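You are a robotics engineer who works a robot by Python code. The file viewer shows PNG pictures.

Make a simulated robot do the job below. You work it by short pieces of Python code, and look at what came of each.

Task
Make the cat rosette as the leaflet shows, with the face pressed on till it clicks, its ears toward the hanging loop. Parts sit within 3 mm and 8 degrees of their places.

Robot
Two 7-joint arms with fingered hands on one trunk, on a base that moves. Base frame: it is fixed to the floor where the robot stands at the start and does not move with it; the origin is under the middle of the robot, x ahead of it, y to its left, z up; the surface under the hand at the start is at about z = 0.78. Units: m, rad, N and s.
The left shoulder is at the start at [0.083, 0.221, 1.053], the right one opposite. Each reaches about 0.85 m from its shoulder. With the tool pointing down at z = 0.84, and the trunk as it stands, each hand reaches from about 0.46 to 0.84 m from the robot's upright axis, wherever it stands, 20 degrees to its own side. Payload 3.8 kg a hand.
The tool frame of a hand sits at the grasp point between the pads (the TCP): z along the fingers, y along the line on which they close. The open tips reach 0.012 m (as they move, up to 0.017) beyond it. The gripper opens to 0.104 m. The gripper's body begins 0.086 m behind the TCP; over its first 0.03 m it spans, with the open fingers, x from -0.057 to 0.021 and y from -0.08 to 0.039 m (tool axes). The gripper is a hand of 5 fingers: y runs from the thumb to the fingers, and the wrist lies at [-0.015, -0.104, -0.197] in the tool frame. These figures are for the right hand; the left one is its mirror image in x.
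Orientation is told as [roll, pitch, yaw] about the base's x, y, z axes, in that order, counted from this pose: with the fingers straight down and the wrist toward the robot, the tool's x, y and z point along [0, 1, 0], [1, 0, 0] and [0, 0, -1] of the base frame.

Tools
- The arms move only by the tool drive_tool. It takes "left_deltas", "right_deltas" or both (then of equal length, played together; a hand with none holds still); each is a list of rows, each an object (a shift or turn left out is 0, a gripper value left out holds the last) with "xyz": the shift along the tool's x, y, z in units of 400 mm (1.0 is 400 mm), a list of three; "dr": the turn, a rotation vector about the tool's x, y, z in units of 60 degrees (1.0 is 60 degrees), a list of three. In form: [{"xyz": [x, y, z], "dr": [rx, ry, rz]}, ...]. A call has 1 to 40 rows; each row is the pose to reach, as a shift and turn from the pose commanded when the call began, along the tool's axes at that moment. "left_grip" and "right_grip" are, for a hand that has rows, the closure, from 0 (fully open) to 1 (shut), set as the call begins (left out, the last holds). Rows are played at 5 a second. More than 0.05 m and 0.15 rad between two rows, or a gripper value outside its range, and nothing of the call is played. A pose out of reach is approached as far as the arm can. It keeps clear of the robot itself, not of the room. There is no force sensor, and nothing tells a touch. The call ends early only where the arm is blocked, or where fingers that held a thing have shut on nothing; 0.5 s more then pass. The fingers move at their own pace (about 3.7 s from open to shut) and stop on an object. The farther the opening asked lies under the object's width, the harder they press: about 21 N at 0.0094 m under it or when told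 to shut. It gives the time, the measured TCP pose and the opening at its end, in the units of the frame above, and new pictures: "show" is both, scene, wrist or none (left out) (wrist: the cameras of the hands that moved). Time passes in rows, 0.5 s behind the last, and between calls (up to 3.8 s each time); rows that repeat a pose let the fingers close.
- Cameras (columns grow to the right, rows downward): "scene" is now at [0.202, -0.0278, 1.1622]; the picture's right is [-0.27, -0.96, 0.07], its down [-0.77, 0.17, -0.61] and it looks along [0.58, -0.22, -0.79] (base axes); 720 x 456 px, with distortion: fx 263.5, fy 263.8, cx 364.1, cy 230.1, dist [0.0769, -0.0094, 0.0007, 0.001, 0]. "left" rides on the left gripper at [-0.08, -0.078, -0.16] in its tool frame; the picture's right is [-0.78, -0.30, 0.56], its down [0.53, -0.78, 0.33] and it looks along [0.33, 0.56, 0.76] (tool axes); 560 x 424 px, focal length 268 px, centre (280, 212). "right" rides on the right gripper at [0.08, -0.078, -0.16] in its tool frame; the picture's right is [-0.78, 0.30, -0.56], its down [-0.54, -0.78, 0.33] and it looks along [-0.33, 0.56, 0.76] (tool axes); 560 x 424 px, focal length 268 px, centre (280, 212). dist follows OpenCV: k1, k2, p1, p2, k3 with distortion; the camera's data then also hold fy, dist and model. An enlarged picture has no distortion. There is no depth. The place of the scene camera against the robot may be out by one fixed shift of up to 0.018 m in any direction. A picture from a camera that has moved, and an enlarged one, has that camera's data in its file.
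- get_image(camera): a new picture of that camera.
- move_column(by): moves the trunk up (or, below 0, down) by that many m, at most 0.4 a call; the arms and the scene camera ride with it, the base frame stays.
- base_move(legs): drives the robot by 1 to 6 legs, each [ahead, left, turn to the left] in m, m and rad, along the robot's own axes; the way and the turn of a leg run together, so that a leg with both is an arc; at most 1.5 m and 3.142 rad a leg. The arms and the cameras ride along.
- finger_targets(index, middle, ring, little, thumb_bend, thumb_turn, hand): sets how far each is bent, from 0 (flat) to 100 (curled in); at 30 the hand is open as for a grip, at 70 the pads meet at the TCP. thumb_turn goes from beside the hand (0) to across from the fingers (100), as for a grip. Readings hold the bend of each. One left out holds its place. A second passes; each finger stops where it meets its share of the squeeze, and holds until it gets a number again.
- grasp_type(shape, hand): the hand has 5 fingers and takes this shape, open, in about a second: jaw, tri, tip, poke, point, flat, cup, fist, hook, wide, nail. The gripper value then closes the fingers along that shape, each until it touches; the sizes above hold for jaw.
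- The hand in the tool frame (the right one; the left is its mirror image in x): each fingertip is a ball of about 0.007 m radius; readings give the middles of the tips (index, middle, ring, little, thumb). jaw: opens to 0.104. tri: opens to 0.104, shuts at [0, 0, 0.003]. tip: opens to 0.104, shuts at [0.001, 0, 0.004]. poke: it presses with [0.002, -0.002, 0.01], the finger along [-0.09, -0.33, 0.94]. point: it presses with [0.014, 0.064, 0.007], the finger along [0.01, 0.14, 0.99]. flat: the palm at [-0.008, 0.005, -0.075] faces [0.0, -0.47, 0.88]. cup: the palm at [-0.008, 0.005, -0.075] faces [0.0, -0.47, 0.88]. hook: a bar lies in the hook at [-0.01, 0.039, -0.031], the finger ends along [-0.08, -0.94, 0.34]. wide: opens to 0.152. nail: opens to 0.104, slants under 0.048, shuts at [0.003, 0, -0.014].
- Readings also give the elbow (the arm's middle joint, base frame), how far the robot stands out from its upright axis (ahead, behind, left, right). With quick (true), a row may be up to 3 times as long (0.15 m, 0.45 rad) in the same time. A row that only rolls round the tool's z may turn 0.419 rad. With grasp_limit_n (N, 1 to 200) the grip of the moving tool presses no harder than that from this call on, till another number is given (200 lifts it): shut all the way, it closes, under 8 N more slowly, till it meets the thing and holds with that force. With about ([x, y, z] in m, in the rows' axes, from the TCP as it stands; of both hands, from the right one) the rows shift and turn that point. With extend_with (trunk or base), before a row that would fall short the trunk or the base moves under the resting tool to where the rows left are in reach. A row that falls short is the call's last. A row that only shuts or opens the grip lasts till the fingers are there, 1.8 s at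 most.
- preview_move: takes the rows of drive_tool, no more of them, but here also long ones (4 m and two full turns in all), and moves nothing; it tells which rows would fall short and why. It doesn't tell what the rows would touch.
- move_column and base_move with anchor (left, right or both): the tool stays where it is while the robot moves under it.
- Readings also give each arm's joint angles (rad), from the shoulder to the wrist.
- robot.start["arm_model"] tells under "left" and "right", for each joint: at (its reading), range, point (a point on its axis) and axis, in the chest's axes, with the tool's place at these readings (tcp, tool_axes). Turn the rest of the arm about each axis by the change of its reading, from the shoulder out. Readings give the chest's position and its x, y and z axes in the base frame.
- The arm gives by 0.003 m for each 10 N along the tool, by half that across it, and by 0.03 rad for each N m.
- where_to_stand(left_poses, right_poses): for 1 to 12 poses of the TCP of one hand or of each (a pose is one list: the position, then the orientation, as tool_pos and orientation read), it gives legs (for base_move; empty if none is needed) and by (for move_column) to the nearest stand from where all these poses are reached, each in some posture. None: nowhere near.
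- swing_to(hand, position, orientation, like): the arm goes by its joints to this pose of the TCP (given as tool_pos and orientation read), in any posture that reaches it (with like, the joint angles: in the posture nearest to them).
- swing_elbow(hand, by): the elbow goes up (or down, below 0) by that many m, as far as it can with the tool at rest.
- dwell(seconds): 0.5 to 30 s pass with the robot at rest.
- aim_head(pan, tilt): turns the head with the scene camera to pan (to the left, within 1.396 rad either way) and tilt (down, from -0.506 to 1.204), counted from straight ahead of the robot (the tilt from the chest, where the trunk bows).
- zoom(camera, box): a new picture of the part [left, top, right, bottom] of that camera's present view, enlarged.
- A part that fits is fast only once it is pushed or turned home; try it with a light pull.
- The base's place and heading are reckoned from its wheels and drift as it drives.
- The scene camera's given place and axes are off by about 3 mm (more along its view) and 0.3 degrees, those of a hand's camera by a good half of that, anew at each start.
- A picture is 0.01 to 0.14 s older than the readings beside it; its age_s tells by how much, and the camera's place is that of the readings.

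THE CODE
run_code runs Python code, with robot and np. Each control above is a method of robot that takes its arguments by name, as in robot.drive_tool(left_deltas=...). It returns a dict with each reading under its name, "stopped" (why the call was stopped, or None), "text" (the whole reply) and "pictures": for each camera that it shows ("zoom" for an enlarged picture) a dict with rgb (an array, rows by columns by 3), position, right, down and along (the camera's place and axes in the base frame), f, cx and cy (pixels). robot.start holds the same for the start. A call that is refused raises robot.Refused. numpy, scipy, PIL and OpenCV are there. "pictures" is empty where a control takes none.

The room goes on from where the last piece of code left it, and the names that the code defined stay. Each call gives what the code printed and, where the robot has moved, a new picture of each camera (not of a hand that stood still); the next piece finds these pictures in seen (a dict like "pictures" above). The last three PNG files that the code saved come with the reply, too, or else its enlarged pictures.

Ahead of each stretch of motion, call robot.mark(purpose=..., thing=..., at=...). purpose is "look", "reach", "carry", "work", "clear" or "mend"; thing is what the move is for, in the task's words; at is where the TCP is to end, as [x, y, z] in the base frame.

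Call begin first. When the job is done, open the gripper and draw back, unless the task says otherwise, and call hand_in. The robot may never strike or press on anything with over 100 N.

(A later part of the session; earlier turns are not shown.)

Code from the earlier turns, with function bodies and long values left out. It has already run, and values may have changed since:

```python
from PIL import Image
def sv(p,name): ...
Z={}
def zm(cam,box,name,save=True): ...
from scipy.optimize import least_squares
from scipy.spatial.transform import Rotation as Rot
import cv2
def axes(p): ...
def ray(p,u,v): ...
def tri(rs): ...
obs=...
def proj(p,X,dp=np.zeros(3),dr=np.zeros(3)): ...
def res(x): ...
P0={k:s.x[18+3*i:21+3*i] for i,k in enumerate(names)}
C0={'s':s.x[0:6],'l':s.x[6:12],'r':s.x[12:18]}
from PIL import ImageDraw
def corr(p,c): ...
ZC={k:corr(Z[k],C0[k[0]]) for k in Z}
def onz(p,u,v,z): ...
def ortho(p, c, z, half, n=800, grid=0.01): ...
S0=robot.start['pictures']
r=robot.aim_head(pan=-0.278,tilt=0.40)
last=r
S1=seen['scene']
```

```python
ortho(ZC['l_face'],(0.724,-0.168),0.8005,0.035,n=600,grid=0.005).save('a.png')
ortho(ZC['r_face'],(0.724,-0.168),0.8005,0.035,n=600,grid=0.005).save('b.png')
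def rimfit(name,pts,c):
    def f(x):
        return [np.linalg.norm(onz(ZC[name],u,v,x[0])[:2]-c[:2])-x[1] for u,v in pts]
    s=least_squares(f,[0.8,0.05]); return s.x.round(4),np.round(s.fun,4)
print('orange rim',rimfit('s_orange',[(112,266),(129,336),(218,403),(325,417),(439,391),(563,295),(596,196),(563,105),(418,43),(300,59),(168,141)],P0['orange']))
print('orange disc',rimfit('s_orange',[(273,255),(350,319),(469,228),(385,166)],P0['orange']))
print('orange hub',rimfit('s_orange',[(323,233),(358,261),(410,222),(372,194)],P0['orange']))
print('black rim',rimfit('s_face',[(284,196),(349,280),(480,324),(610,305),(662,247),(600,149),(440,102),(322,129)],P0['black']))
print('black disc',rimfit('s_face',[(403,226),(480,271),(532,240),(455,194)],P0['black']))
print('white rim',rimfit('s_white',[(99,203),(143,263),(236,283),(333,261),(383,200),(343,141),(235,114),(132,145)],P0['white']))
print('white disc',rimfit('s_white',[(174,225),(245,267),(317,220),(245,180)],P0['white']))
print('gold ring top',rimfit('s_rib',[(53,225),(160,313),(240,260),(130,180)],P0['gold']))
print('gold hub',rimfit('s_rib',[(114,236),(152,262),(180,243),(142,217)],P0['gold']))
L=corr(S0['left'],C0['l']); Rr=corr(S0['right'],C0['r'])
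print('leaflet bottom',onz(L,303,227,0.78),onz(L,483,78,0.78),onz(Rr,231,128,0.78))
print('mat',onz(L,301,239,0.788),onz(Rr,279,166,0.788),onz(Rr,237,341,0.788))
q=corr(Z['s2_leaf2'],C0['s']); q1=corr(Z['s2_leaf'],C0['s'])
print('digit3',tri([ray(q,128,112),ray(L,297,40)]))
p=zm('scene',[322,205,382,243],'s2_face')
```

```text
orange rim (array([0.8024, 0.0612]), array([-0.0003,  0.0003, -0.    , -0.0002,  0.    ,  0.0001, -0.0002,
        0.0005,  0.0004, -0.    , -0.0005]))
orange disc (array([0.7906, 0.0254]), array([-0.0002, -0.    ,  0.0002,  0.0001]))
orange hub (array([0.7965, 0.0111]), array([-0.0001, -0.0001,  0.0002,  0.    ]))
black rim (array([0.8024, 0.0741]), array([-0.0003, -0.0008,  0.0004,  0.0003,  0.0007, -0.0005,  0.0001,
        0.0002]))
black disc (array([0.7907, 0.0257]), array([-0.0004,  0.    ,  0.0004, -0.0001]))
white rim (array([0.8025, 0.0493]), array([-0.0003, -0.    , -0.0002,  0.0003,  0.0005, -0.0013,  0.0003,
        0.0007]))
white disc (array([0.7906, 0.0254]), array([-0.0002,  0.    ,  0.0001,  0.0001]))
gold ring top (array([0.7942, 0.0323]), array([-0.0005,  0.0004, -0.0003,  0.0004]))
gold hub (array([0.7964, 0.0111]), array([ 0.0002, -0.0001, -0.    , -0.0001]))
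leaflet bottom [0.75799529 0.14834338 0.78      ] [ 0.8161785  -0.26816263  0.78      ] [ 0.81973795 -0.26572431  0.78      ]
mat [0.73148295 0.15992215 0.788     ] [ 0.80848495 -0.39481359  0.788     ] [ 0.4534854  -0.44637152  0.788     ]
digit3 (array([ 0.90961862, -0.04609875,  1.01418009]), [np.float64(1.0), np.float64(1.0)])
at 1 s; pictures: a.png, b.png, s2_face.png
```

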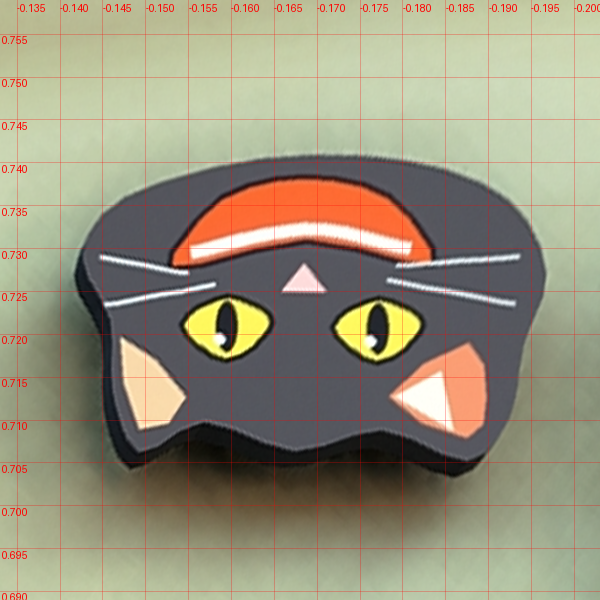

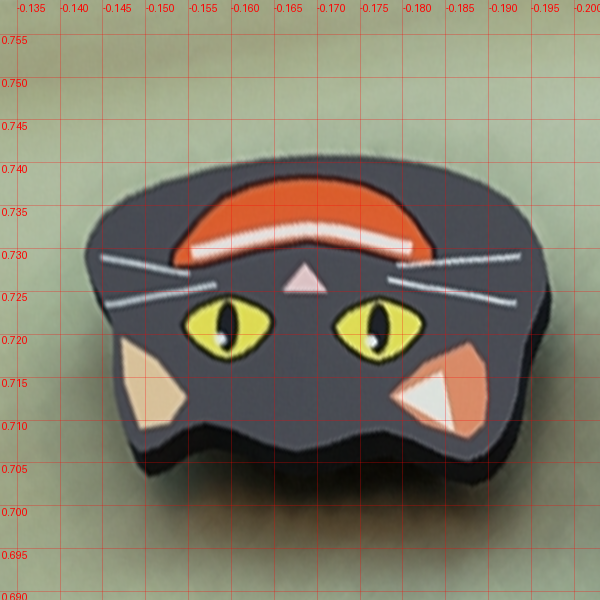

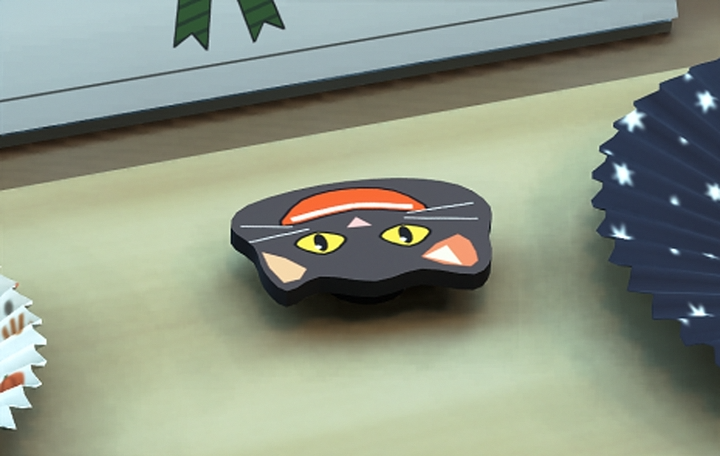

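```python
AM=robot.start['arm_model']
R0=np.array([[0,1,0],[1,0,0],[0,0,-1]],float).T
def Rof(o): return Rot.from_euler('xyz',o).as_matrix()@R0
def Ryaw(deg): return Rof([0,0,np.radians(deg)])
def rod(a,t):
    K=np.array([[0,-a[2],a[1]],[a[2],0,-a[0]],[-a[1],a[0],0]]); return np.eye(3)+np.sin(t)*K+(1-np.cos(t))*K@K
def fk(h,q,rd=None,dz=0):
    rd=rd or last
    m=AM[h]; R=np.eye(3); t=np.zeros(3); pts=[]; ax=[]
    for i in range(7):
        a=np.array(m['axis'][i]); a/=np.linalg.norm(a); p=np.array(m['point'][i])
        pts.append(R@p+t); ax.append(R@a)
        Ri=rod(a,q[i]-m['at'][i]); t=R@(p-Ri@p)+t; R=R@Ri
    C=np.array(rd['chest axes']).T; c=np.array(rd['chest position'])+[0,0,dz]
    return C@(R@np.array(m['tcp'])+t)+c, C@R@np.array(m['tool_axes']).T, np.array(pts)@C.T+c, np.array(ax)@C.T
print(fk('right',last['right_joint angles'])[:3])
def ik(h,pos,R,q0,dz=0,it=60,center=0.3):
    rg=np.array(AM[h]['range']); q=np.clip(np.array(q0,float),rg[:,0],rg[:,1])
    for k in range(it):
        p,Rq,pts,ax=fk(h,q,dz=dz)
        e=np.concatenate([pos-p,0.3*Rot.from_matrix(R@Rq.T).as_rotvec()])
        J=np.vstack([np.cross(ax,p-pts).T,0.3*ax.T])
        Jp=J.T@np.linalg.inv(J@J.T+1e-4*np.eye(6))
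        g=np.exp(-(q-rg[:,0])/0.25)-np.exp(-(rg[:,1]-q)/0.25)
        dq=Jp@e+((np.eye(7)-Jp@J)@g*center if k<it-8 else 0)
        dq*=min(1,0.4/np.abs(dq).max()); q=np.clip(q+dq,rg[:,0],rg[:,1])
    return q,np.linalg.norm(e),min((q-rg[:,0]).min(),(rg[:,1]-q).min()),pts[3]
np.set_printoptions(suppress=True,precision=4,linewidth=170)
for nm,pos in [('post',[0.469,-0.102,0.86]),('face',[0.7235,-0.1685,0.81]),('orange',[0.487,0.045,0.81]),('rib',[0.6,-0.353,0.81])]:
    print(nm)
    for rng in (range(0,181,20),range(-20,-141,-20)):
        q=last['right_joint angles']
        for y in rng:
            q,e,mg,el=ik('right',np.array(pos),Ryaw(y),q)
            print(' ',y,q.round(2),'err %.4f margin %.2f'%(e,mg),el.round(2))
            if e>0.02: break
```

```text
(array([ 0.47549194, -0.33093209,  1.05004932]), array([[ 5.69362488e-04,  1.00000233e+00, -6.18383040e-04],
       [ 1.00000003e+00, -6.09328794e-04, -9.02885006e-05],
       [-6.87049564e-05, -6.18132194e-04, -1.00000246e+00]]), array([[ 0.08313638, -0.15190002,  1.05166036],
       [ 0.08313638, -0.22090002,  1.05165346],
       [ 0.10579969, -0.30440724,  1.03769634],
       [ 0.18066668, -0.49643225,  1.02494068],
       [ 0.2532563 , -0.46424967,  1.09968976],
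       [ 0.37108944, -0.34587725,  1.24741081],
       [ 0.404226  , -0.34590041,  1.20336975]]))
post
  0 [ 1.86  0.92 -1.58  2.33 -2.19  1.47 -1.7 ] err 0.0000 margin 0.18 [ 0.28 -0.44  1.06]
  20 [ 1.86  1.04 -1.58  2.33 -2.1   1.21 -2.1 ] err 0.0000 margin 0.18 [ 0.26 -0.46  1.06]
  40 [ 1.88  1.11 -1.6   2.27 -1.87  1.   -2.59] err 0.0000 margin 0.25 [ 0.24 -0.47  1.06]
  60 [ 1.76  1.11 -1.47  2.15 -1.58  0.97 -3.  ] err 0.0425 margin 0.00 [ 0.24 -0.47  1.04]
  -20 [ 2.16  0.75 -1.87  2.28 -2.05  1.56 -1.24] err 0.0000 margin 0.24 [ 0.31 -0.4   1.12]
  -40 [ 2.31  0.56 -2.    2.17 -1.83  1.61 -0.89] err 0.0000 margin 0.35 [ 0.32 -0.35  1.16]
  -60 [ 2.38  0.41 -2.07  2.03 -1.6   1.66 -0.61] err 0.0000 margin 0.34 [ 0.33 -0.31  1.18]
  -80 [ 2.39  0.31 -2.12  1.88 -1.38  1.71 -0.39] err 0.0000 margin 0.30 [ 0.33 -0.28  1.19]
  -100 [ 2.37  0.25 -2.15  1.72 -1.18  1.76 -0.18] err 0.0000 margin 0.25 [ 0.34 -0.27  1.19]
  -120 [ 2.33  0.23 -2.16  1.59 -1.01  1.8   0.04] err 0.0000 margin 0.21 [ 0.35 -0.26  1.18]
  -140 [ 2.28  0.26 -2.15  1.49 -0.88  1.82  0.29] err 0.0000 margin 0.19 [ 0.35 -0.27  1.16]
face
  0 [ 1.73  0.59 -1.54  1.24 -2.08  1.02 -2.35] err 0.0000 margin 0.65 [ 0.34 -0.36  1.03]
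  20 [ 1.84  0.61 -1.72  1.18 -1.68  0.81 -2.86] err 0.0000 margin 0.15 [ 0.34 -0.37  1.05]
  40 [ 1.64  0.55 -1.33  0.97 -1.57  0.98 -3.  ] err 0.1511 margin 0.00 [ 0.34 -0.35  1.01]
  -20 [ 1.79  0.5  -1.65  1.21 -2.17  1.19 -1.94] err 0.0000 margin 0.70 [ 0.35 -0.34  1.04]
  -40 [ 1.87  0.36 -1.8   1.08 -2.09  1.33 -1.61] err 0.0000 margin 0.68 [ 0.37 -0.3   1.06]
  -60 [ 1.87  0.19 -1.85  0.82 -2.    1.49 -1.4 ] err 0.0000 margin 0.52 [ 0.38 -0.25  1.06]
  -80 [ 1.77 -0.2  -1.8   0.09 -2.    1.57 -1.43] err 0.0049 margin 0.06 [ 0.37 -0.16  1.03]
  -100 [ 1.79 -0.2  -1.87  0.09 -1.86  1.76 -1.15] err 0.0430 margin 0.06 [ 0.38 -0.19  1.05]
orange
  0 [ 1.98  0.33 -1.83  1.97 -2.18  1.4  -1.38] err 0.0000 margin 0.54 [ 0.37 -0.29  1.09]
  20 [ 1.93  0.46 -1.79  2.02 -2.22  1.19 -1.75] err 0.0000 margin 0.49 [ 0.36 -0.33  1.07]
  40 [ 1.87  0.56 -1.74  2.   -2.12  0.98 -2.2 ] err 0.0000 margin 0.51 [ 0.35 -0.35  1.06]
  60 [ 1.98  0.57 -1.86  1.93 -1.78  0.72 -2.72] err 0.0000 margin 0.28 [ 0.34 -0.36  1.08]
  80 [ 1.66  0.58 -1.5   1.79 -1.57  0.95 -3.  ] err 0.1133 margin 0.00 [ 0.34 -0.36  1.01]
  -20 [ 2.09  0.17 -1.92  1.86 -1.99  1.51 -1.05] err 0.0000 margin 0.50 [ 0.37 -0.24  1.12]
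  -40 [ 2.15  0.03 -1.98  1.71 -1.77  1.59 -0.79] err 0.0000 margin 0.41 [ 0.36 -0.2   1.13]
  -60 [ 2.16 -0.08 -2.01  1.53 -1.56  1.68 -0.58] err 0.0000 margin 0.32 [ 0.36 -0.17  1.13]
  -80 [ 2.14 -0.17 -2.04  1.34 -1.36  1.76 -0.38] err 0.0000 margin 0.24 [ 0.36 -0.15  1.13]
  -100 [ 2.1  -0.22 -2.07  1.15 -1.19  1.84 -0.18] err 0.0000 margin 0.17 [ 0.36 -0.13  1.11]
  -120 [ 2.04 -0.25 -2.07  0.98 -1.04  1.9   0.04] err 0.0000 margin 0.11 [ 0.36 -0.12  1.1 ]
  -140 [ 1.99 -0.23 -2.06  0.86 -0.91  1.92  0.3 ] err 0.0000 margin 0.09 [ 0.36 -0.13  1.08]
rib
  0 [ 1.26  1.25 -1.03  1.77 -2.06  1.03 -2.59] err 0.0000 margin 0.41 [ 0.19 -0.49  1.  ]
  20 [ 1.61  1.29 -1.43  1.66 -1.65  0.86 -3.  ] err 0.0346 margin 0.00 [ 0.19 -0.49  1.03]
  -20 [ 1.28  1.19 -1.05  1.81 -2.29  1.24 -2.15] err 0.0000 margin 0.58 [ 0.2  -0.48  1.  ]
  -40 [ 1.66  1.13 -1.49  1.78 -2.3   1.39 -1.71] err 0.0000 margin 0.57 [ 0.23 -0.47  1.03]
  -60 [ 1.92  1.   -1.81  1.69 -2.18  1.53 -1.34] err 0.0000 margin 0.48 [ 0.27 -0.45  1.06]
  -80 [ 2.03  0.85 -1.97  1.54 -1.99  1.64 -1.05] err 0.0000 margin 0.36 [ 0.29 -0.42  1.08]
  -100 [ 2.07  0.7  -2.07  1.34 -1.78  1.73 -0.81] err 0.0000 margin 0.28 [ 0.32 -0.39  1.09]
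  -120 [ 2.05  0.58 -2.14  1.11 -1.56  1.8  -0.61] err 0.0000 margin 0.20 [ 0.34 -0.36  1.09]
  -140 [ 2.    0.46 -2.17  0.83 -1.37  1.89 -0.45] err 0.0000 margin 0.12 [ 0.35 -0.33  1.08]
at 1 s; pictures: none, as the robot has not moved
```

```python
from scipy.spatial.transform import Slerp
from scipy.interpolate import BSpline
cmd={'p':np.array(last['right_tool_pos']),'R':Rof(last['right_orientation'])}
LOG=[]
def plan(ctrl,R1=None,v=0.15,w=0.5,nmin=2,turn=(0,1)):
    # smooth path: clamped B-spline over control points, eased in time
    P=np.array([cmd['p']]+[np.array(c,float) for c in ctrl]); k=min(2,len(P)-1)
    kn=np.r_[[0]*k,np.linspace(0,1,len(P)-k+1),[1]*k]; sp=BSpline(kn,P,k)
    u=np.linspace(0,1,400); X=sp(u); s=np.r_[0,np.cumsum(np.linalg.norm(np.diff(X,axis=0),axis=1))]+u*1e-9
    R1=cmd['R'] if R1 is None else R1
    rv=Rot.from_matrix(R1@cmd['R'].T).as_rotvec(); ang=np.linalg.norm(rv)
    n=int(min(40,max(nmin,np.ceil(5*s[-1]/v),np.ceil(5*ang/w/(turn[1]-turn[0])))))
    out=[]
    for i in range(1,n+1):
        t=i/n; e=0.25*t+0.75*(3*t*t-2*t**3)
        f=np.clip((e-turn[0])/(turn[1]-turn[0]),0,1)
        out.append((sp(np.interp(e*s[-1],s,u)),Rot.from_rotvec(rv*f).as_matrix()@cmd['R']))
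    return out
def rows(poses):
    return [{'xyz':[float(a) for a in cmd['R'].T@(p-cmd['p'])/0.4],'dr':[float(a) for a in Rot.from_matrix(cmd['R'].T@R).as_rotvec()/np.radians(60)]} for p,R in poses]
def status(r):
    print('t',r['time_s'],'stopped',r['stopped'],'| pos',r['right_tool_pos'],'ori deg',np.degrees(r['right_orientation']).round(2),'meas-cmd mm',(1000*(np.array(r['right_tool_pos'])-cmd['p'])).round(1))
    print(' width',r['right_width'],'bend',r['right_bend'],'\n tips',r['right_fingertips'],'\n q',r['right_joint angles'],'chest',r['chest position'])
def play(poses,grip=None,**kw):
    global last
    a=dict(right_deltas=rows(poses),**kw)
    if grip is not None: a['right_grip']=float(grip)
    r=robot.drive_tool(**a); last=r
    cmd['p'],cmd['R']=np.array(poses[-1][0]),poses[-1][1]
    LOG.append((dict(cmd),{k:v for k,v in r.items() if k!='pictures'}))
    status(r)
    if r['stopped']: print(r['text'])
    return r
def hold(n=1): return [(cmd['p'].copy(),cmd['R'].copy())]*n
TP={}
def zat(cam,X,halfpx,name,save=True):
    # zoom round a world point
    p=robot.get_image(camera=cam)['pictures'][cam]
    c=(np.asarray(X)-p['position']-(C0['s'][:3] if cam=='scene' else 0))@axes(p); x,y=c[:2]/c[2]
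    if 'dist' in p:
        r2=x*x+y*y; k=1+p['dist'][0]*r2+p['dist'][1]*r2*r2; x*=k;y*=k
    u,v=p['cx']+p['f']*x,p['cy']+p['f']*y; H,W=p['rgb'].shape[:2]; hw=halfpx; hh=halfpx*H/W
    u=np.clip(u,hw,W-hw); v=np.clip(v,hh,H-hh)
    TP[name]=(np.array(last['right_tool_pos']),Rof(last['right_orientation']),cmd['p'].copy(),cmd['R'].copy())
    return zm(cam,[u-hw,v-hh,u+hw,v+hh],name,save)
Rg=Ryaw(-41)
tgt=np.r_[P0['rib_c'][:2],0.855]+Rg@np.array([0.0025,0,0])
pl=plan([tgt+[-0.01,0,0.09],tgt],Rg)
print(len(pl),robot.preview_move(right_deltas=rows(pl))['text'])
```

```text
8 every row is in reach
right fingertips at the last pose, as now bent (base frame): [[0.649, -0.386, 0.853], [0.639, -0.399, 0.852], [0.628, -0.412, 0.856], [0.616, -0.422, 0.875], [0.557, -0.313, 0.854]]
at 1 s; pictures: scene
```

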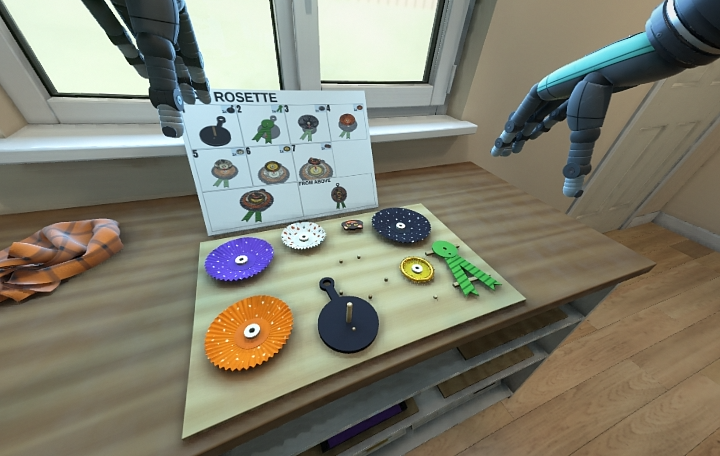

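```python
from scipy.ndimage import map_coordinates, gaussian_filter
def fitcircle(p,X,r,search=(7,3,2),arcs=None,pol=0,fixr=False,Rn=np.eye(3),draw=None,minedge=4):
    im=gaussian_filter(p['rgb'].astype(float),(0.7,0.7,0)); X=np.array(X,float)
    a=np.radians(np.arange(0,360,4.0)) if arcs is None else np.radians(np.concatenate([np.arange(s,e,3.0) for s,e in arcs]))
    D=np.c_[np.cos(a),np.sin(a),0*a]@Rn.T; nrm=Rn[:,2]; H,W=im.shape[:2]
    for sr in search:
        uv=proj(p,X+r*D); n=proj(p,X+1.02*r*D)-uv; n/=np.linalg.norm(n,axis=1)[:,None]
        t=np.arange(-sr,sr+.01,0.25); S=uv[:,None]+t[None,:,None]*n[:,None]
        V=np.stack([map_coordinates(im[...,c],[S[...,1]-0.5,S[...,0]-0.5],order=3,mode='nearest') for c in range(3)],-1)
        G=np.gradient(V,0.25,axis=1); g=np.linalg.norm(G,axis=2) if pol==0 else pol*G.sum(2)/1.7
        i=g.argmax(1); E=S[np.arange(len(a)),i]
        ok=(g.max(1)>minedge)&(i>0)&(i<len(t)-1)&(E[:,0]>2)&(E[:,0]<W-2)&(E[:,1]>2)&(E[:,1]<H-2); E=E[ok]
        Q=[]
        for u,v in E:
            o,d=ray(p,u,v); Q.append((o+d*((X-o)@nrm)/(d@nrm)-X)@Rn[:,:2])
        Q=np.array(Q)*1000
        s=least_squares(lambda x:np.linalg.norm(Q-x[:2],axis=1)-(r*1000 if fixr else x[2]),[0,0,r*1000],loss='cauchy',f_scale=0.12)
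        X=X+Rn[:,:2]@s.x[:2]/1000
        if not fixr: r=s.x[2]/1000
    inl=np.abs(s.fun)<0.25
    if draw is not None:
        d=ImageDraw.Draw(draw)
        for (u,v),k in zip(E,inl): d.point((u-0.5,v-0.5),fill=(255,0,0) if k else (0,0,255))
        c=proj(p,X); d.line([c[0]-3,c[1],c[0]+3,c[1]],fill=(255,0,255)); d.line([c[0],c[1]-3,c[0],c[1]+3],fill=(255,0,255))
    return X,r,proj(p,X),'%d/%d'%(inl.sum(),len(a))
RAD={'gold':0.011,'black':0.011,'white':0.011,'orange':0.011,'rib_c':0.0044,'rib_s':0.0029,'post':0.0028}
POL={'gold':-1,'black':-1,'white':1,'orange':-1,'rib_c':1,'rib_s':1,'post':-1}
RAD['white']=0.0044
OBS=[]
def measure(cam,k,tag,X=None,c=None,save=False,search=(9,3,2),half=None,add=True):
    X=P0[k] if X is None else X; nm=f'{tag}_{k}'
    p=zat(cam,X,half or (60 if cam=='scene' else 47),nm,False); q=corr(p,C0[cam[0]] if c is None else c)
    im=Image.fromarray(p['rgb']); Xf,r,uv,inl=fitcircle(q,X,RAD[k],pol=POL[k],draw=im,search=search)
    print(nm,Xf.round(4),'r %.2f'%(r*1000),uv.round(1),inl)
    if add: OBS.append((cam,tag,nm,k,uv))
    if save: im.save(nm+'.png')
    return im
ims=[]
for k in ['gold','black','white','rib_c','rib_s']: ims.append(measure('right',k,'R0'))
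for k in ['white','orange','post']: ims.append(measure('left',k,'L0'))
for k in ['gold','black','white','orange','rib_c','rib_s','post']: ims.append(measure('scene',k,'S1'))
def sheet(ims,obs,name,h=70):
    W=Image.new('RGB',(5*3*h,((len(ims)+4)//5)*3*h))
    for i,(im,o) in enumerate(zip(ims,obs)):
        u,v=o[4]; W.paste(im.crop((int(u-h),int(v-h),int(u+h),int(v+h))).resize((3*h,3*h)),((i%5)*3*h,(i//5)*3*h))
    W.save(name)
sheet(ims,OBS,'a.png')
```

```text
R0_gold [ 0.5578 -0.2674  0.7963] r 11.08 [281.9 209.6] 90/90
R0_black [ 0.7034 -0.2894  0.7971] r 11.13 [283.6 213.4] 90/90
R0_white [ 0.701  -0.0512  0.7966] r 4.24 [282.2 210.5] 90/90
R0_rib_c [ 0.5997 -0.3536  0.799 ] r 4.29 [283.7 211.5] 90/90
R0_rib_s [ 0.5819 -0.3562  0.7988] r 2.88 [283.3 211.4] 90/90
L0_white [ 0.7012 -0.0509  0.7966] r 4.28 [278.9 213. ] 90/90
L0_orange [0.4868 0.0453 0.7966] r 11.05 [277.5 212.2] 89/90
L0_post [ 0.4695 -0.1023  0.8397] r 3.47 [536.6 208.9] 46/90
S1_gold [ 0.5578 -0.2668  0.7963] r 11.04 [358.4 227.6] 90/90
S1_black [ 0.7028 -0.2883  0.7971] r 11.09 [360.7 229.8] 90/90
S1_white [ 0.7009 -0.0507  0.7966] r 4.27 [349.  225.7] 90/90
S1_orange [0.4868 0.0454 0.7966] r 11.01 [349.1 225.3] 90/90
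S1_rib_c [ 0.5996 -0.353   0.799 ] r 4.30 [357.5 225. ] 90/90
S1_rib_s [ 0.582  -0.3556  0.7988] r 2.88 [358.3 225.9] 90/90
S1_post [ 0.4692 -0.102   0.8397] r 2.97 [351.7 228.5] 72/90
at 1 s; pictures: a.png
```

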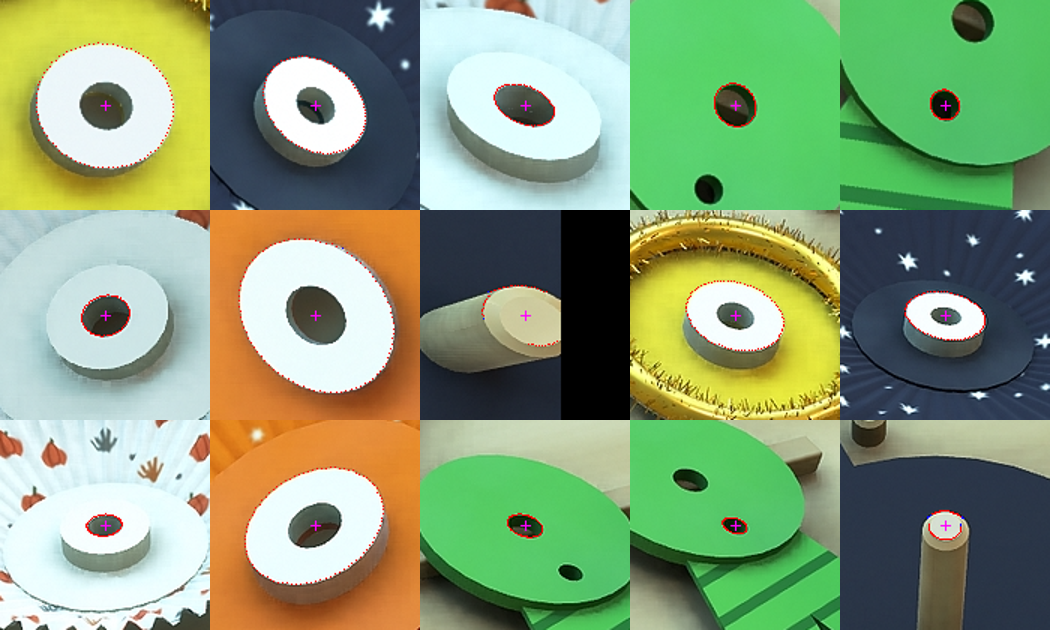

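```python
OBS=[o for o in OBS if o[2]!='L0_post']
robot.mark(purpose='reach',thing='green ribbon',at=[0.601,-0.352,0.807])
r=robot.grasp_type(shape='tri',hand='right'); last=r; status(r)
r=play(plan([tgt+[-0.01,0,0.09],tgt],Rg,v=0.13),grip=1-0.070/0.104)
```

```text
t 2.1 stopped None | pos [0.4751, -0.3305, 1.0503] ori deg [0.   0.06 0.  ] meas-cmd mm [0. 0. 0.]
 width 0.1022 bend [31.0, 30.0, 92.0, 92.0, 30.0, 97.0] 
 tips [[0.0083, 0.0582, 0.0028], [-0.0091, 0.0587, 0.0033], [-0.0251, -0.0076, -0.0504], [-0.0368, -0.0096, -0.0562], [-0.0002, -0.0587, 0.0017]] 
 q [1.278, 1.262, -0.3, 2.065, -1.785, 1.784, -2.567] chest [0.0447, 0.0001, 1.0616]
t 4.6 stopped None | pos [0.6019, -0.3525, 0.8565] ori deg [  0.06   0.23 -41.02] meas-cmd mm [ 0.6 -0.9  1.5]
 width 0.0717 bend [43.0, 43.0, 95.0, 96.0, 42.0, 99.0] 
 tips [[0.0091, 0.0419, 0.0037], [-0.0093, 0.042, 0.0036], [-0.025, -0.0068, -0.055], [-0.0371, -0.0079, -0.0618], [-0.0003, -0.0431, 0.0026]] 
 q [1.159, 0.967, -0.717, 1.784, -2.508, 1.689, -1.963] chest [0.0448, 0.0001, 1.0617]
at 5 s; pictures: scene, right
```

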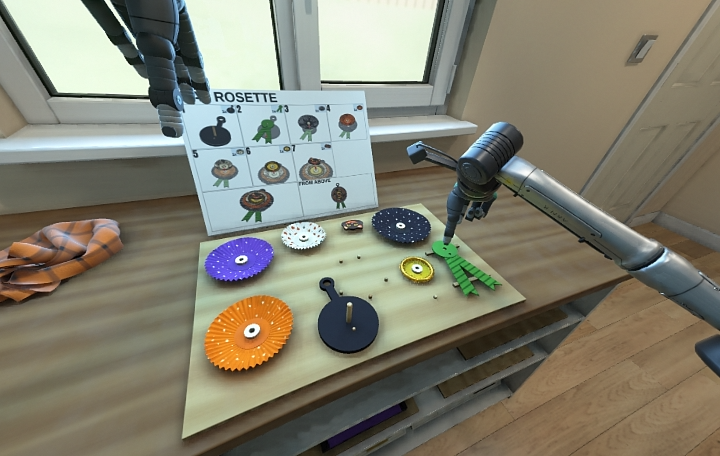

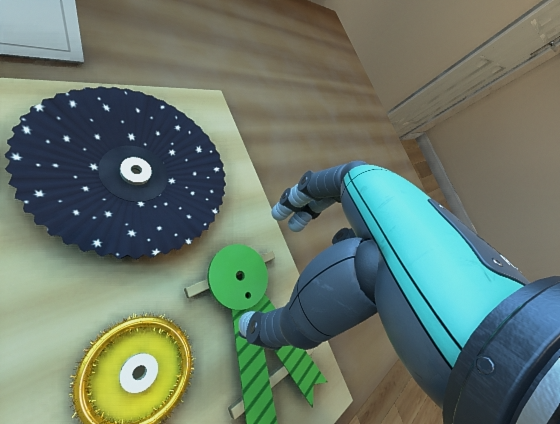

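```python
def wc(p,ct):
    # camera-frame correction -> world-frame correction
    A=axes(p); return np.r_[A@ct[:3],A@ct[3:]]
A0=axes(Z['r_rib']); CT=np.r_[A0.T@C0['r'][:3],A0.T@C0['r'][3:]]
n0=len(OBS); ims=[]
for k in ['gold','black','rib_c','rib_s']: ims.append(measure('right',k,'R1',c=wc(seen['right'],CT),search=(12,3,2)))
sheet(ims,OBS[n0:],'a.png',h=110)
zm('right',[215,165,395,355],'r_hand')
zm('scene',[400,190,520,266],'s_hand')
def bundle(verbose=True):
    global CT
    O=list(OBS)+[({'s':'scene','l':'left','r':'right'}[n[0]],{'s':'S0','l':'L0','r':'R0'}[n[0]],n,k,np.array([u,v])) for k in obs for n,u,v in obs[k]]
    ks=sorted({o[3] for o in O}); tags=sorted({o[1] for o in O}); nt=len(tags)
    def f(x):
        E=x[18:18+6*nt].reshape(-1,6); P=x[18+6*nt:].reshape(-1,3); out=[]
        for j,(cam,tag,nm,k,uv) in enumerate(O):
            p=Z[nm]
            if cam=='scene': c=np.r_[x[:3],axes(p)@x[3:6]]
            else: c=wc(p,x[6:12] if cam=='left' else x[12:18])
            c=c+E[tags.index(tag)]
            out+=list((proj(p,P[ks.index(k)],c[:3],c[3:])-uv)/(0.5 if j<len(OBS) else 1.0))
        out+=list(x[0:3]/0.01)+list(x[3:6]/0.005)+list(x[6:9]/0.002)+list(x[9:12]/0.003)+list(x[12:15]/0.002)+list(x[15:18]/0.003)
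        out+=list((E[:,:3]/0.0003).ravel())+list((E[:,3:]/0.0008).ravel())
        zs=np.array([P[ks.index(k)][2] for k in ['gold','black','white','orange']]); out+=list((zs-zs.mean())/0.0001)
        return np.array(out)
    x0=np.concatenate([np.zeros(18+6*nt)]+[P0[k] for k in ks])
    s=least_squares(f,x0,x_scale=0.001); x=s.x
    cov=np.sqrt(np.diag(np.linalg.inv(s.jac.T@s.jac)))
    CT=x[12:18].copy(); E=x[18:18+6*nt].reshape(-1,6)
    C0['s']=np.r_[x[:3],axes(S1)@x[3:6]]+E[tags.index('S1')]
    for i,k in enumerate(ks): P0[k]=x[18+6*nt+3*i:21+6*nt+3*i].copy()
    if verbose:
        print('cost',s.cost,len(s.fun)); print(x[:18].reshape(3,6)); print('sd',cov[12:18])
        for t,e in zip(tags,E): print(t,(e*1000).round(2))
        for i,k in enumerate(ks):
            if k[:3]!='peg': print(k,P0[k],cov[18+6*nt+3*i:21+6*nt+3*i])
bundle()
```

```text
R1_gold [ 0.5578 -0.2657  0.7963] r 11.02 [271.8 219.1] 90/90
R1_black [ 0.7033 -0.2875  0.7971] r 11.00 [271.1 212.9] 89/90
R1_rib_c [ 0.5993 -0.3519  0.799 ] r 4.34 [275.9 215.9] 90/90
R1_rib_s [ 0.5814 -0.3545  0.7988] r 2.93 [280.9 216.8] 90/90
cost 7.489004508688359 170
[[ 0.0049  0.0007 -0.0065 -0.0023  0.0028 -0.0024]
 [-0.0019 -0.0005 -0.0007 -0.0008 -0.0009 -0.0019]
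 [-0.0007 -0.0007  0.0017  0.0004 -0.002   0.0013]]
sd [0.0013 0.0011 0.0012 0.0018 0.0017 0.0018]
L0 [ 0.01  0.02  0.04 -0.01 -0.03  0.15]
R0 [-0.03  0.05 -0.09  0.24  0.14 -0.03]
R1 [ 0.02 -0.08  0.05 -0.14 -0.04  0.02]
S0 [ 0.05 -0.04 -0.04  0.05  0.18 -0.15]
S1 [-0.05  0.04  0.04 -0.15 -0.09  0.13]
black [ 0.7052 -0.288   0.7958] [0.0011 0.0009 0.0018]
eyeL [ 0.7222 -0.158   0.7999] [0.0012 0.0012 0.0018]
eyeR [ 0.7223 -0.1757  0.7996] [0.0012 0.0011 0.0018]
gold [ 0.559  -0.2662  0.7958] [0.0009 0.0009 0.0017]
loop [ 0.5574 -0.0787  0.7957] [0.0011 0.0013 0.0019]
nose [ 0.7267 -0.167   0.8005] [0.0012 0.0011 0.0018]
orange [0.4877 0.0468 0.7958] [0.0011 0.0016 0.0018]
post [ 0.4701 -0.1009  0.8393] [0.001  0.0012 0.0018]
rib_c [ 0.6007 -0.3523  0.7988] [0.0009 0.0008 0.0018]
rib_s [ 0.5828 -0.3548  0.7988] [0.0009 0.0008 0.0018]
white [ 0.7025 -0.0494  0.7958] [0.0012 0.0014 0.0018]
at 5 s; pictures: a.png, r_hand.png, s_hand.png
```

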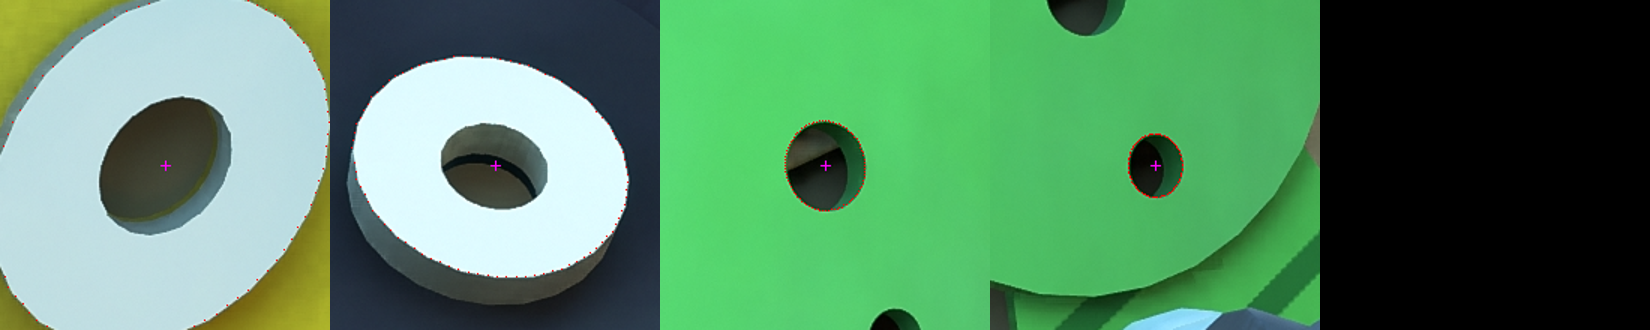

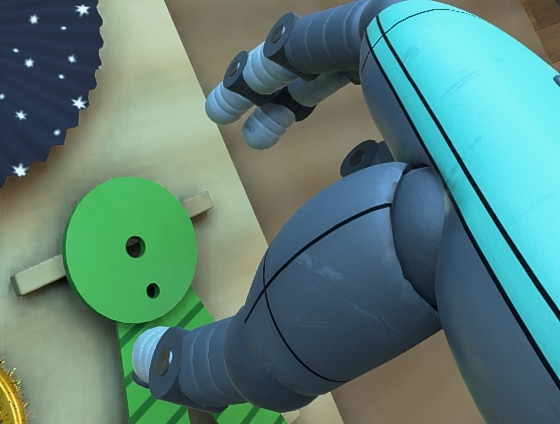

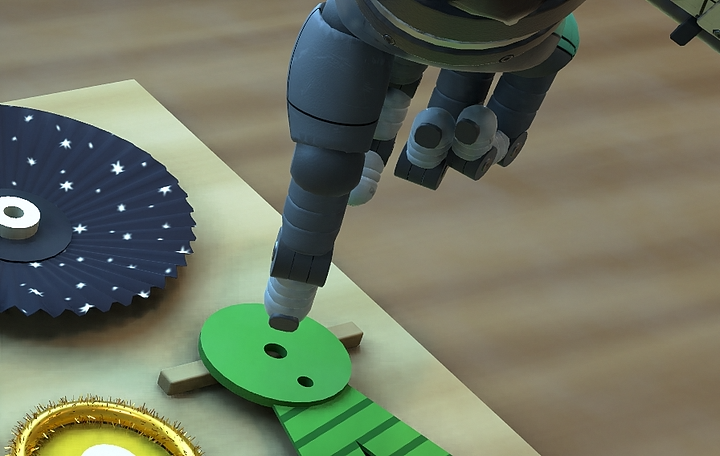

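```python
def cam(nm):
    p=Z[nm]
    return corr(p,C0['s']) if p['rgb'].shape[1]==720 else corr(p,wc(p,CT))
def tool(r=None):
    r=r or last; return np.array(r['right_tool_pos']),Rof(r['right_orientation'])
def tipsw(r=None):
    r=r or last; p,R=tool(r); return np.array(r['right_fingertips'])@R.T+p
def overtips(nm):
    q=cam(nm); im=Image.fromarray(q['rgb']); d=ImageDraw.Draw(im)
    for X in tipsw()[[0,1,4]]:
        v=X-q['position']; v/=np.linalg.norm(v); a=np.cross(v,[0,0,1]); a/=np.linalg.norm(a); b=np.cross(v,a)
        t=np.linspace(0,6.3,60); uv=proj(q,X+0.007*(np.outer(np.cos(t),a)+np.outer(np.sin(t),b)))
        d.line([tuple(x) for x in uv],fill=(255,0,0))
    im.save(nm+'.png')
T=tipsw(); print(T)
zat('right',(T[0]+T[1])/2,47,'t1',False); overtips('t1')
zat('right',T[4],47,'t2',False); overtips('t2')
zat('scene',(T[4]+T[1])/2,50,'t3',False); overtips('t3')
```

```text
[[ 0.6395 -0.3731  0.8526]
 [ 0.6275 -0.3871  0.8527]
 [ 0.5805 -0.3671  0.9115]
 [ 0.5717 -0.3755  0.9183]
 [ 0.5692 -0.3244  0.8541]]
at 5 s; pictures: t1.png, t2.png, t3.png
```

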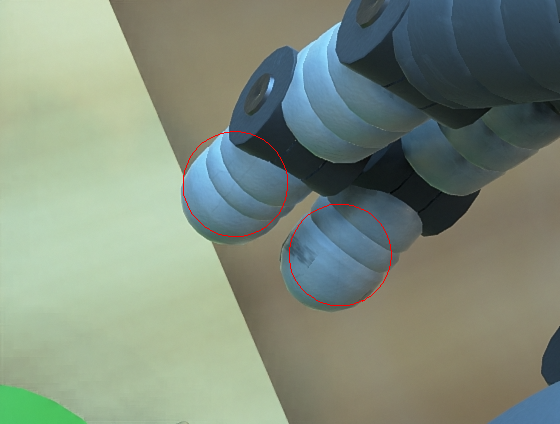

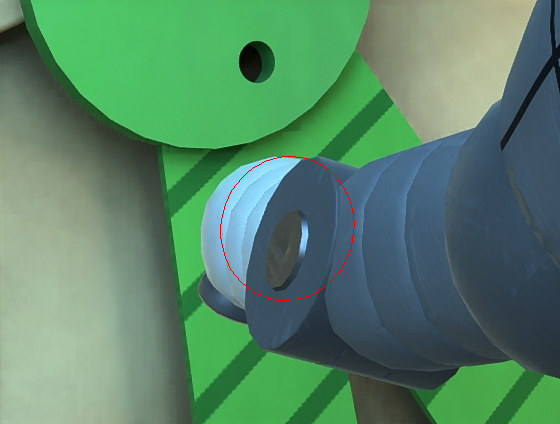

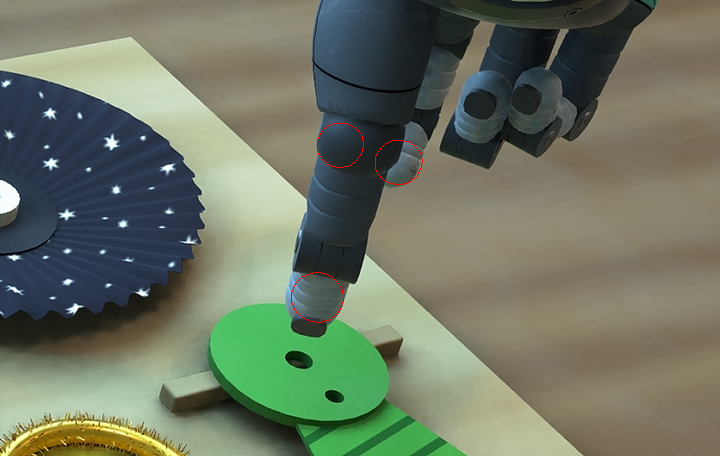

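```python
zat('right',P0['rib_c'],80,'t1',False)
c=P0['rib_c']; half=0.055
im=ortho(cam('t1'),c,0.7962,half,n=700); d=ImageDraw.Draw(im)
Rg=Ryaw(-39)
for t,col in [((0.009,0.0338),'red'),((-0.009,0.0338),'red'),((0,-0.0352),'red'),((0.009,0.042),'blue'),((-0.009,0.042),'blue'),((0,-0.043),'blue')]:
    X=c+Rg@np.r_[t,0]; u=(c[1]-X[1])/2/half*700+350; v=(c[0]-X[0])/2/half*700+350; rr=0.007/2/half*700
    d.ellipse([u-rr,v-rr,u+rr,v+rr],outline=col)
im.save('a.png')
```

```text
at 5 s; pictures: a.png
```

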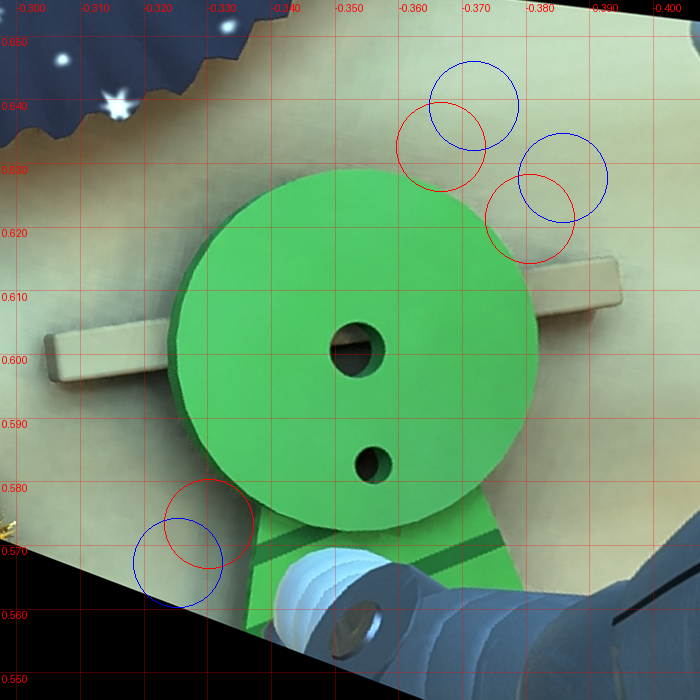

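```python
def offs():
    p,R=tool(); return p-cmd['p'], R@cmd['R'].T
dp,dR=offs(); print(dp,np.degrees(Rot.from_matrix(dR).as_rotvec()))
Rg=Ryaw(-39.3)
r=play(plan([np.r_[P0['rib_c'][:2],0.8008]-dp],dR.T@Rg,v=0.05))
zat('right',P0['rib_c'],85,'t1',False); overtips('t1')
zat('scene',P0['rib_c'],50,'t3',False); overtips('t3')
```

```text
[ 0.0006 -0.0009  0.0015] [ 0.1936  0.1353 -0.0239]
t 6.2 stopped None | pos [0.6006, -0.3532, 0.799] ori deg [ -0.34  -0.34 -39.13] meas-cmd mm [ 0.5 -1.8 -0.3]
 width 0.0716 bend [43.0, 44.0, 95.0, 96.0, 42.0, 99.0] 
 tips [[0.0091, 0.0419, 0.0037], [-0.0094, 0.0417, 0.0048], [-0.025, -0.0068, -0.055], [-0.0371, -0.0079, -0.0618], [-0.0003, -0.0431, 0.0026]] 
 q [1.037, 0.976, -0.737, 1.775, -2.571, 1.559, -1.941] chest [0.0434, 0.0013, 1.062]
at 6 s; pictures: scene, right, t1.png, t3.png
```

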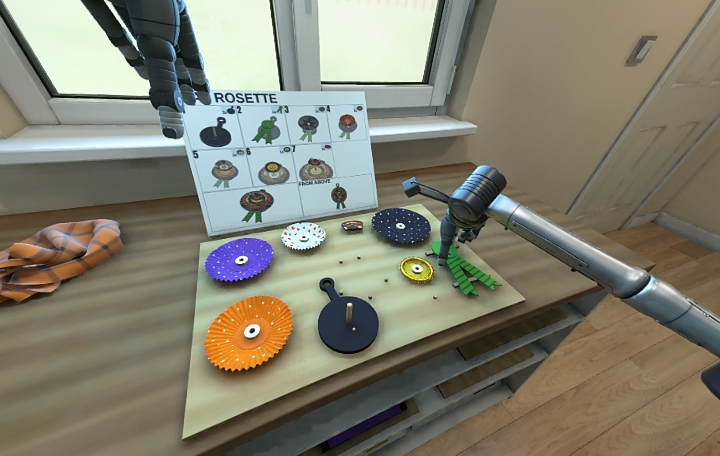

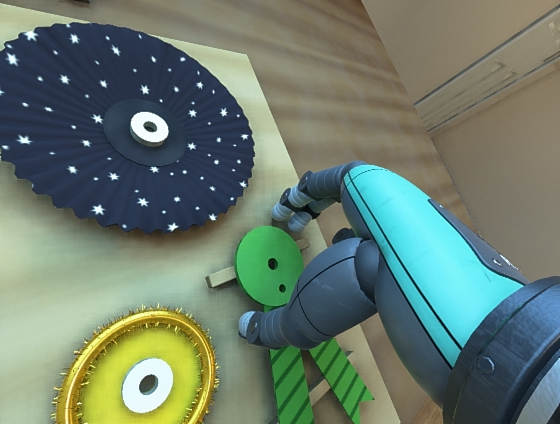

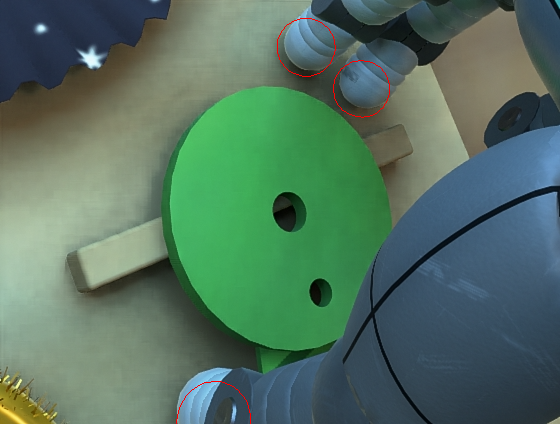

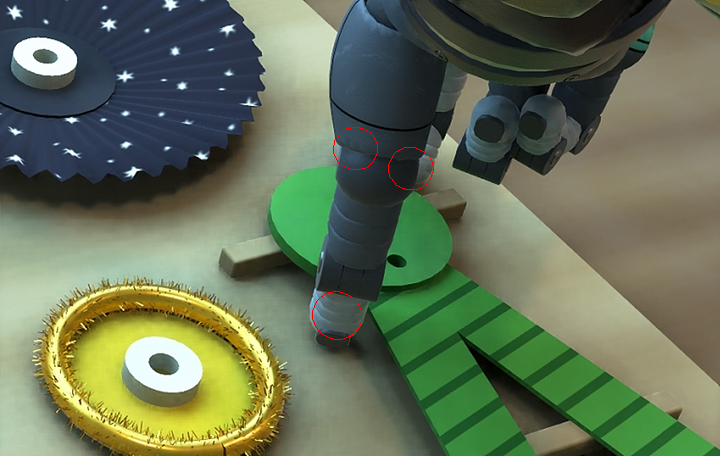

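```python
p,R=tool(robot.start); q=robot.start['pictures']['right']
CAMP=R.T@(q['position']-p); CAMR=R.T@axes(q); print(CAMP,CAMR)
def toolfromcam(q):
    R=axes(q)@CAMR.T; return np.array(q['position'])-R@CAMP,R
def eul(R): return np.degrees(Rot.from_matrix(R@R0.T).as_euler('xyz'))
for nm in ['R1_gold','R1_rib_s','t2','t1']:
    p,R=toolfromcam(Z[nm]); print(nm,p,eul(R))
p,R=toolfromcam(seen['right']); print(p,eul(R))
r=robot.get_image(camera='right'); print(r['text']); p,R=toolfromcam(r['pictures']['right']); print(p,eul(R))
print(seen['scene']['position'],seen['scene']['along'],S1['position'],S1['along'])
print(last['text'])
```

```text
[ 0.0794 -0.0777 -0.1613] [[-0.7754 -0.5352 -0.3352]
 [ 0.2956 -0.7767  0.5562]
 [-0.558   0.3322  0.7604]]
R1_gold [ 0.6012 -0.3515  0.8549] [  0.1342   0.2355 -41.0537]
R1_rib_s [ 0.6012 -0.3515  0.8549] [  0.1342   0.2355 -41.0537]
t2 [ 0.6012 -0.3515  0.8549] [  0.1342   0.2355 -41.0537]
t1 [ 0.6018 -0.3543  0.799 ] [ -0.2353  -0.281  -39.1542]
[ 0.6018 -0.3543  0.799 ] [ -0.2353  -0.281  -39.1542]
taken
[ 0.6018 -0.3543  0.799 ] [ -0.2353  -0.281  -39.1542]
[ 0.2163 -0.03    1.1874] [ 0.7578 -0.2529 -0.6015] [ 0.2168 -0.0301  1.1865] [ 0.7571 -0.2528 -0.6024]
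time_s: 6.2
left_tool_pos: [0.5551, 0.0579, 1.0961]
left_orientation: [-0.002, 0.001, -0.001]
left_width: 0.1037
left_shape: jaw
left_bend: [30.0, 30.0, 30.0, 30.0, 30.0, 97.0]
left_fingertips: [[-0.0059, 0.0577, 0.0033], [0.0108, 0.0582, 0.0043], [0.0279, 0.0602, 0.0003], [0.0434, 0.0571, -0.0187], [-0.0005, -0.0591, 0.0017]]
left_joint angles: [1.833, 0.354, -0.84, 1.653, 0.948, -2.009, 0.927]
left_elbow: [0.3612, 0.3005, 1.0748]
right_tool_pos: [0.6006, -0.3532, 0.799]
right_orientation: [-0.006, -0.006, -0.683]
right_width: 0.0716
right_shape: tri
right_bend: [43.0, 44.0, 95.0, 96.0, 42.0, 99.0]
right_fingertips: [[0.0091, 0.0419, 0.0037], [-0.0094, 0.0417, 0.0048], [-0.025, -0.0068, -0.055], [-0.0371, -0.0079, -0.0618], [-0.0003, -0.0431, 0.0026]]
right_joint angles: [1.037, 0.976, -0.737, 1.775, -2.571, 1.559, -1.941]
right_elbow: [0.2245, -0.4517, 0.9386]
right joints allow a turn about the tool's z of: [2.094, -0.873]
trunk travel left (down, up): [-0.142, 0.314]
robot x, y, heading: [0.0022, 0.0043, 0.002]
stands out: [0.657, 0.316, 0.377, 0.53]
chest position: [0.0434, 0.0013, 1.062]
chest axes: [[0.9671, 0.0, -0.2545], [0.0, 1.0, 0.0], [0.2545, 0.0, 0.9671]]
head pan, tilt: [-0.278, 0.4]
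at 6 s; pictures: none, as the robot has not moved
```

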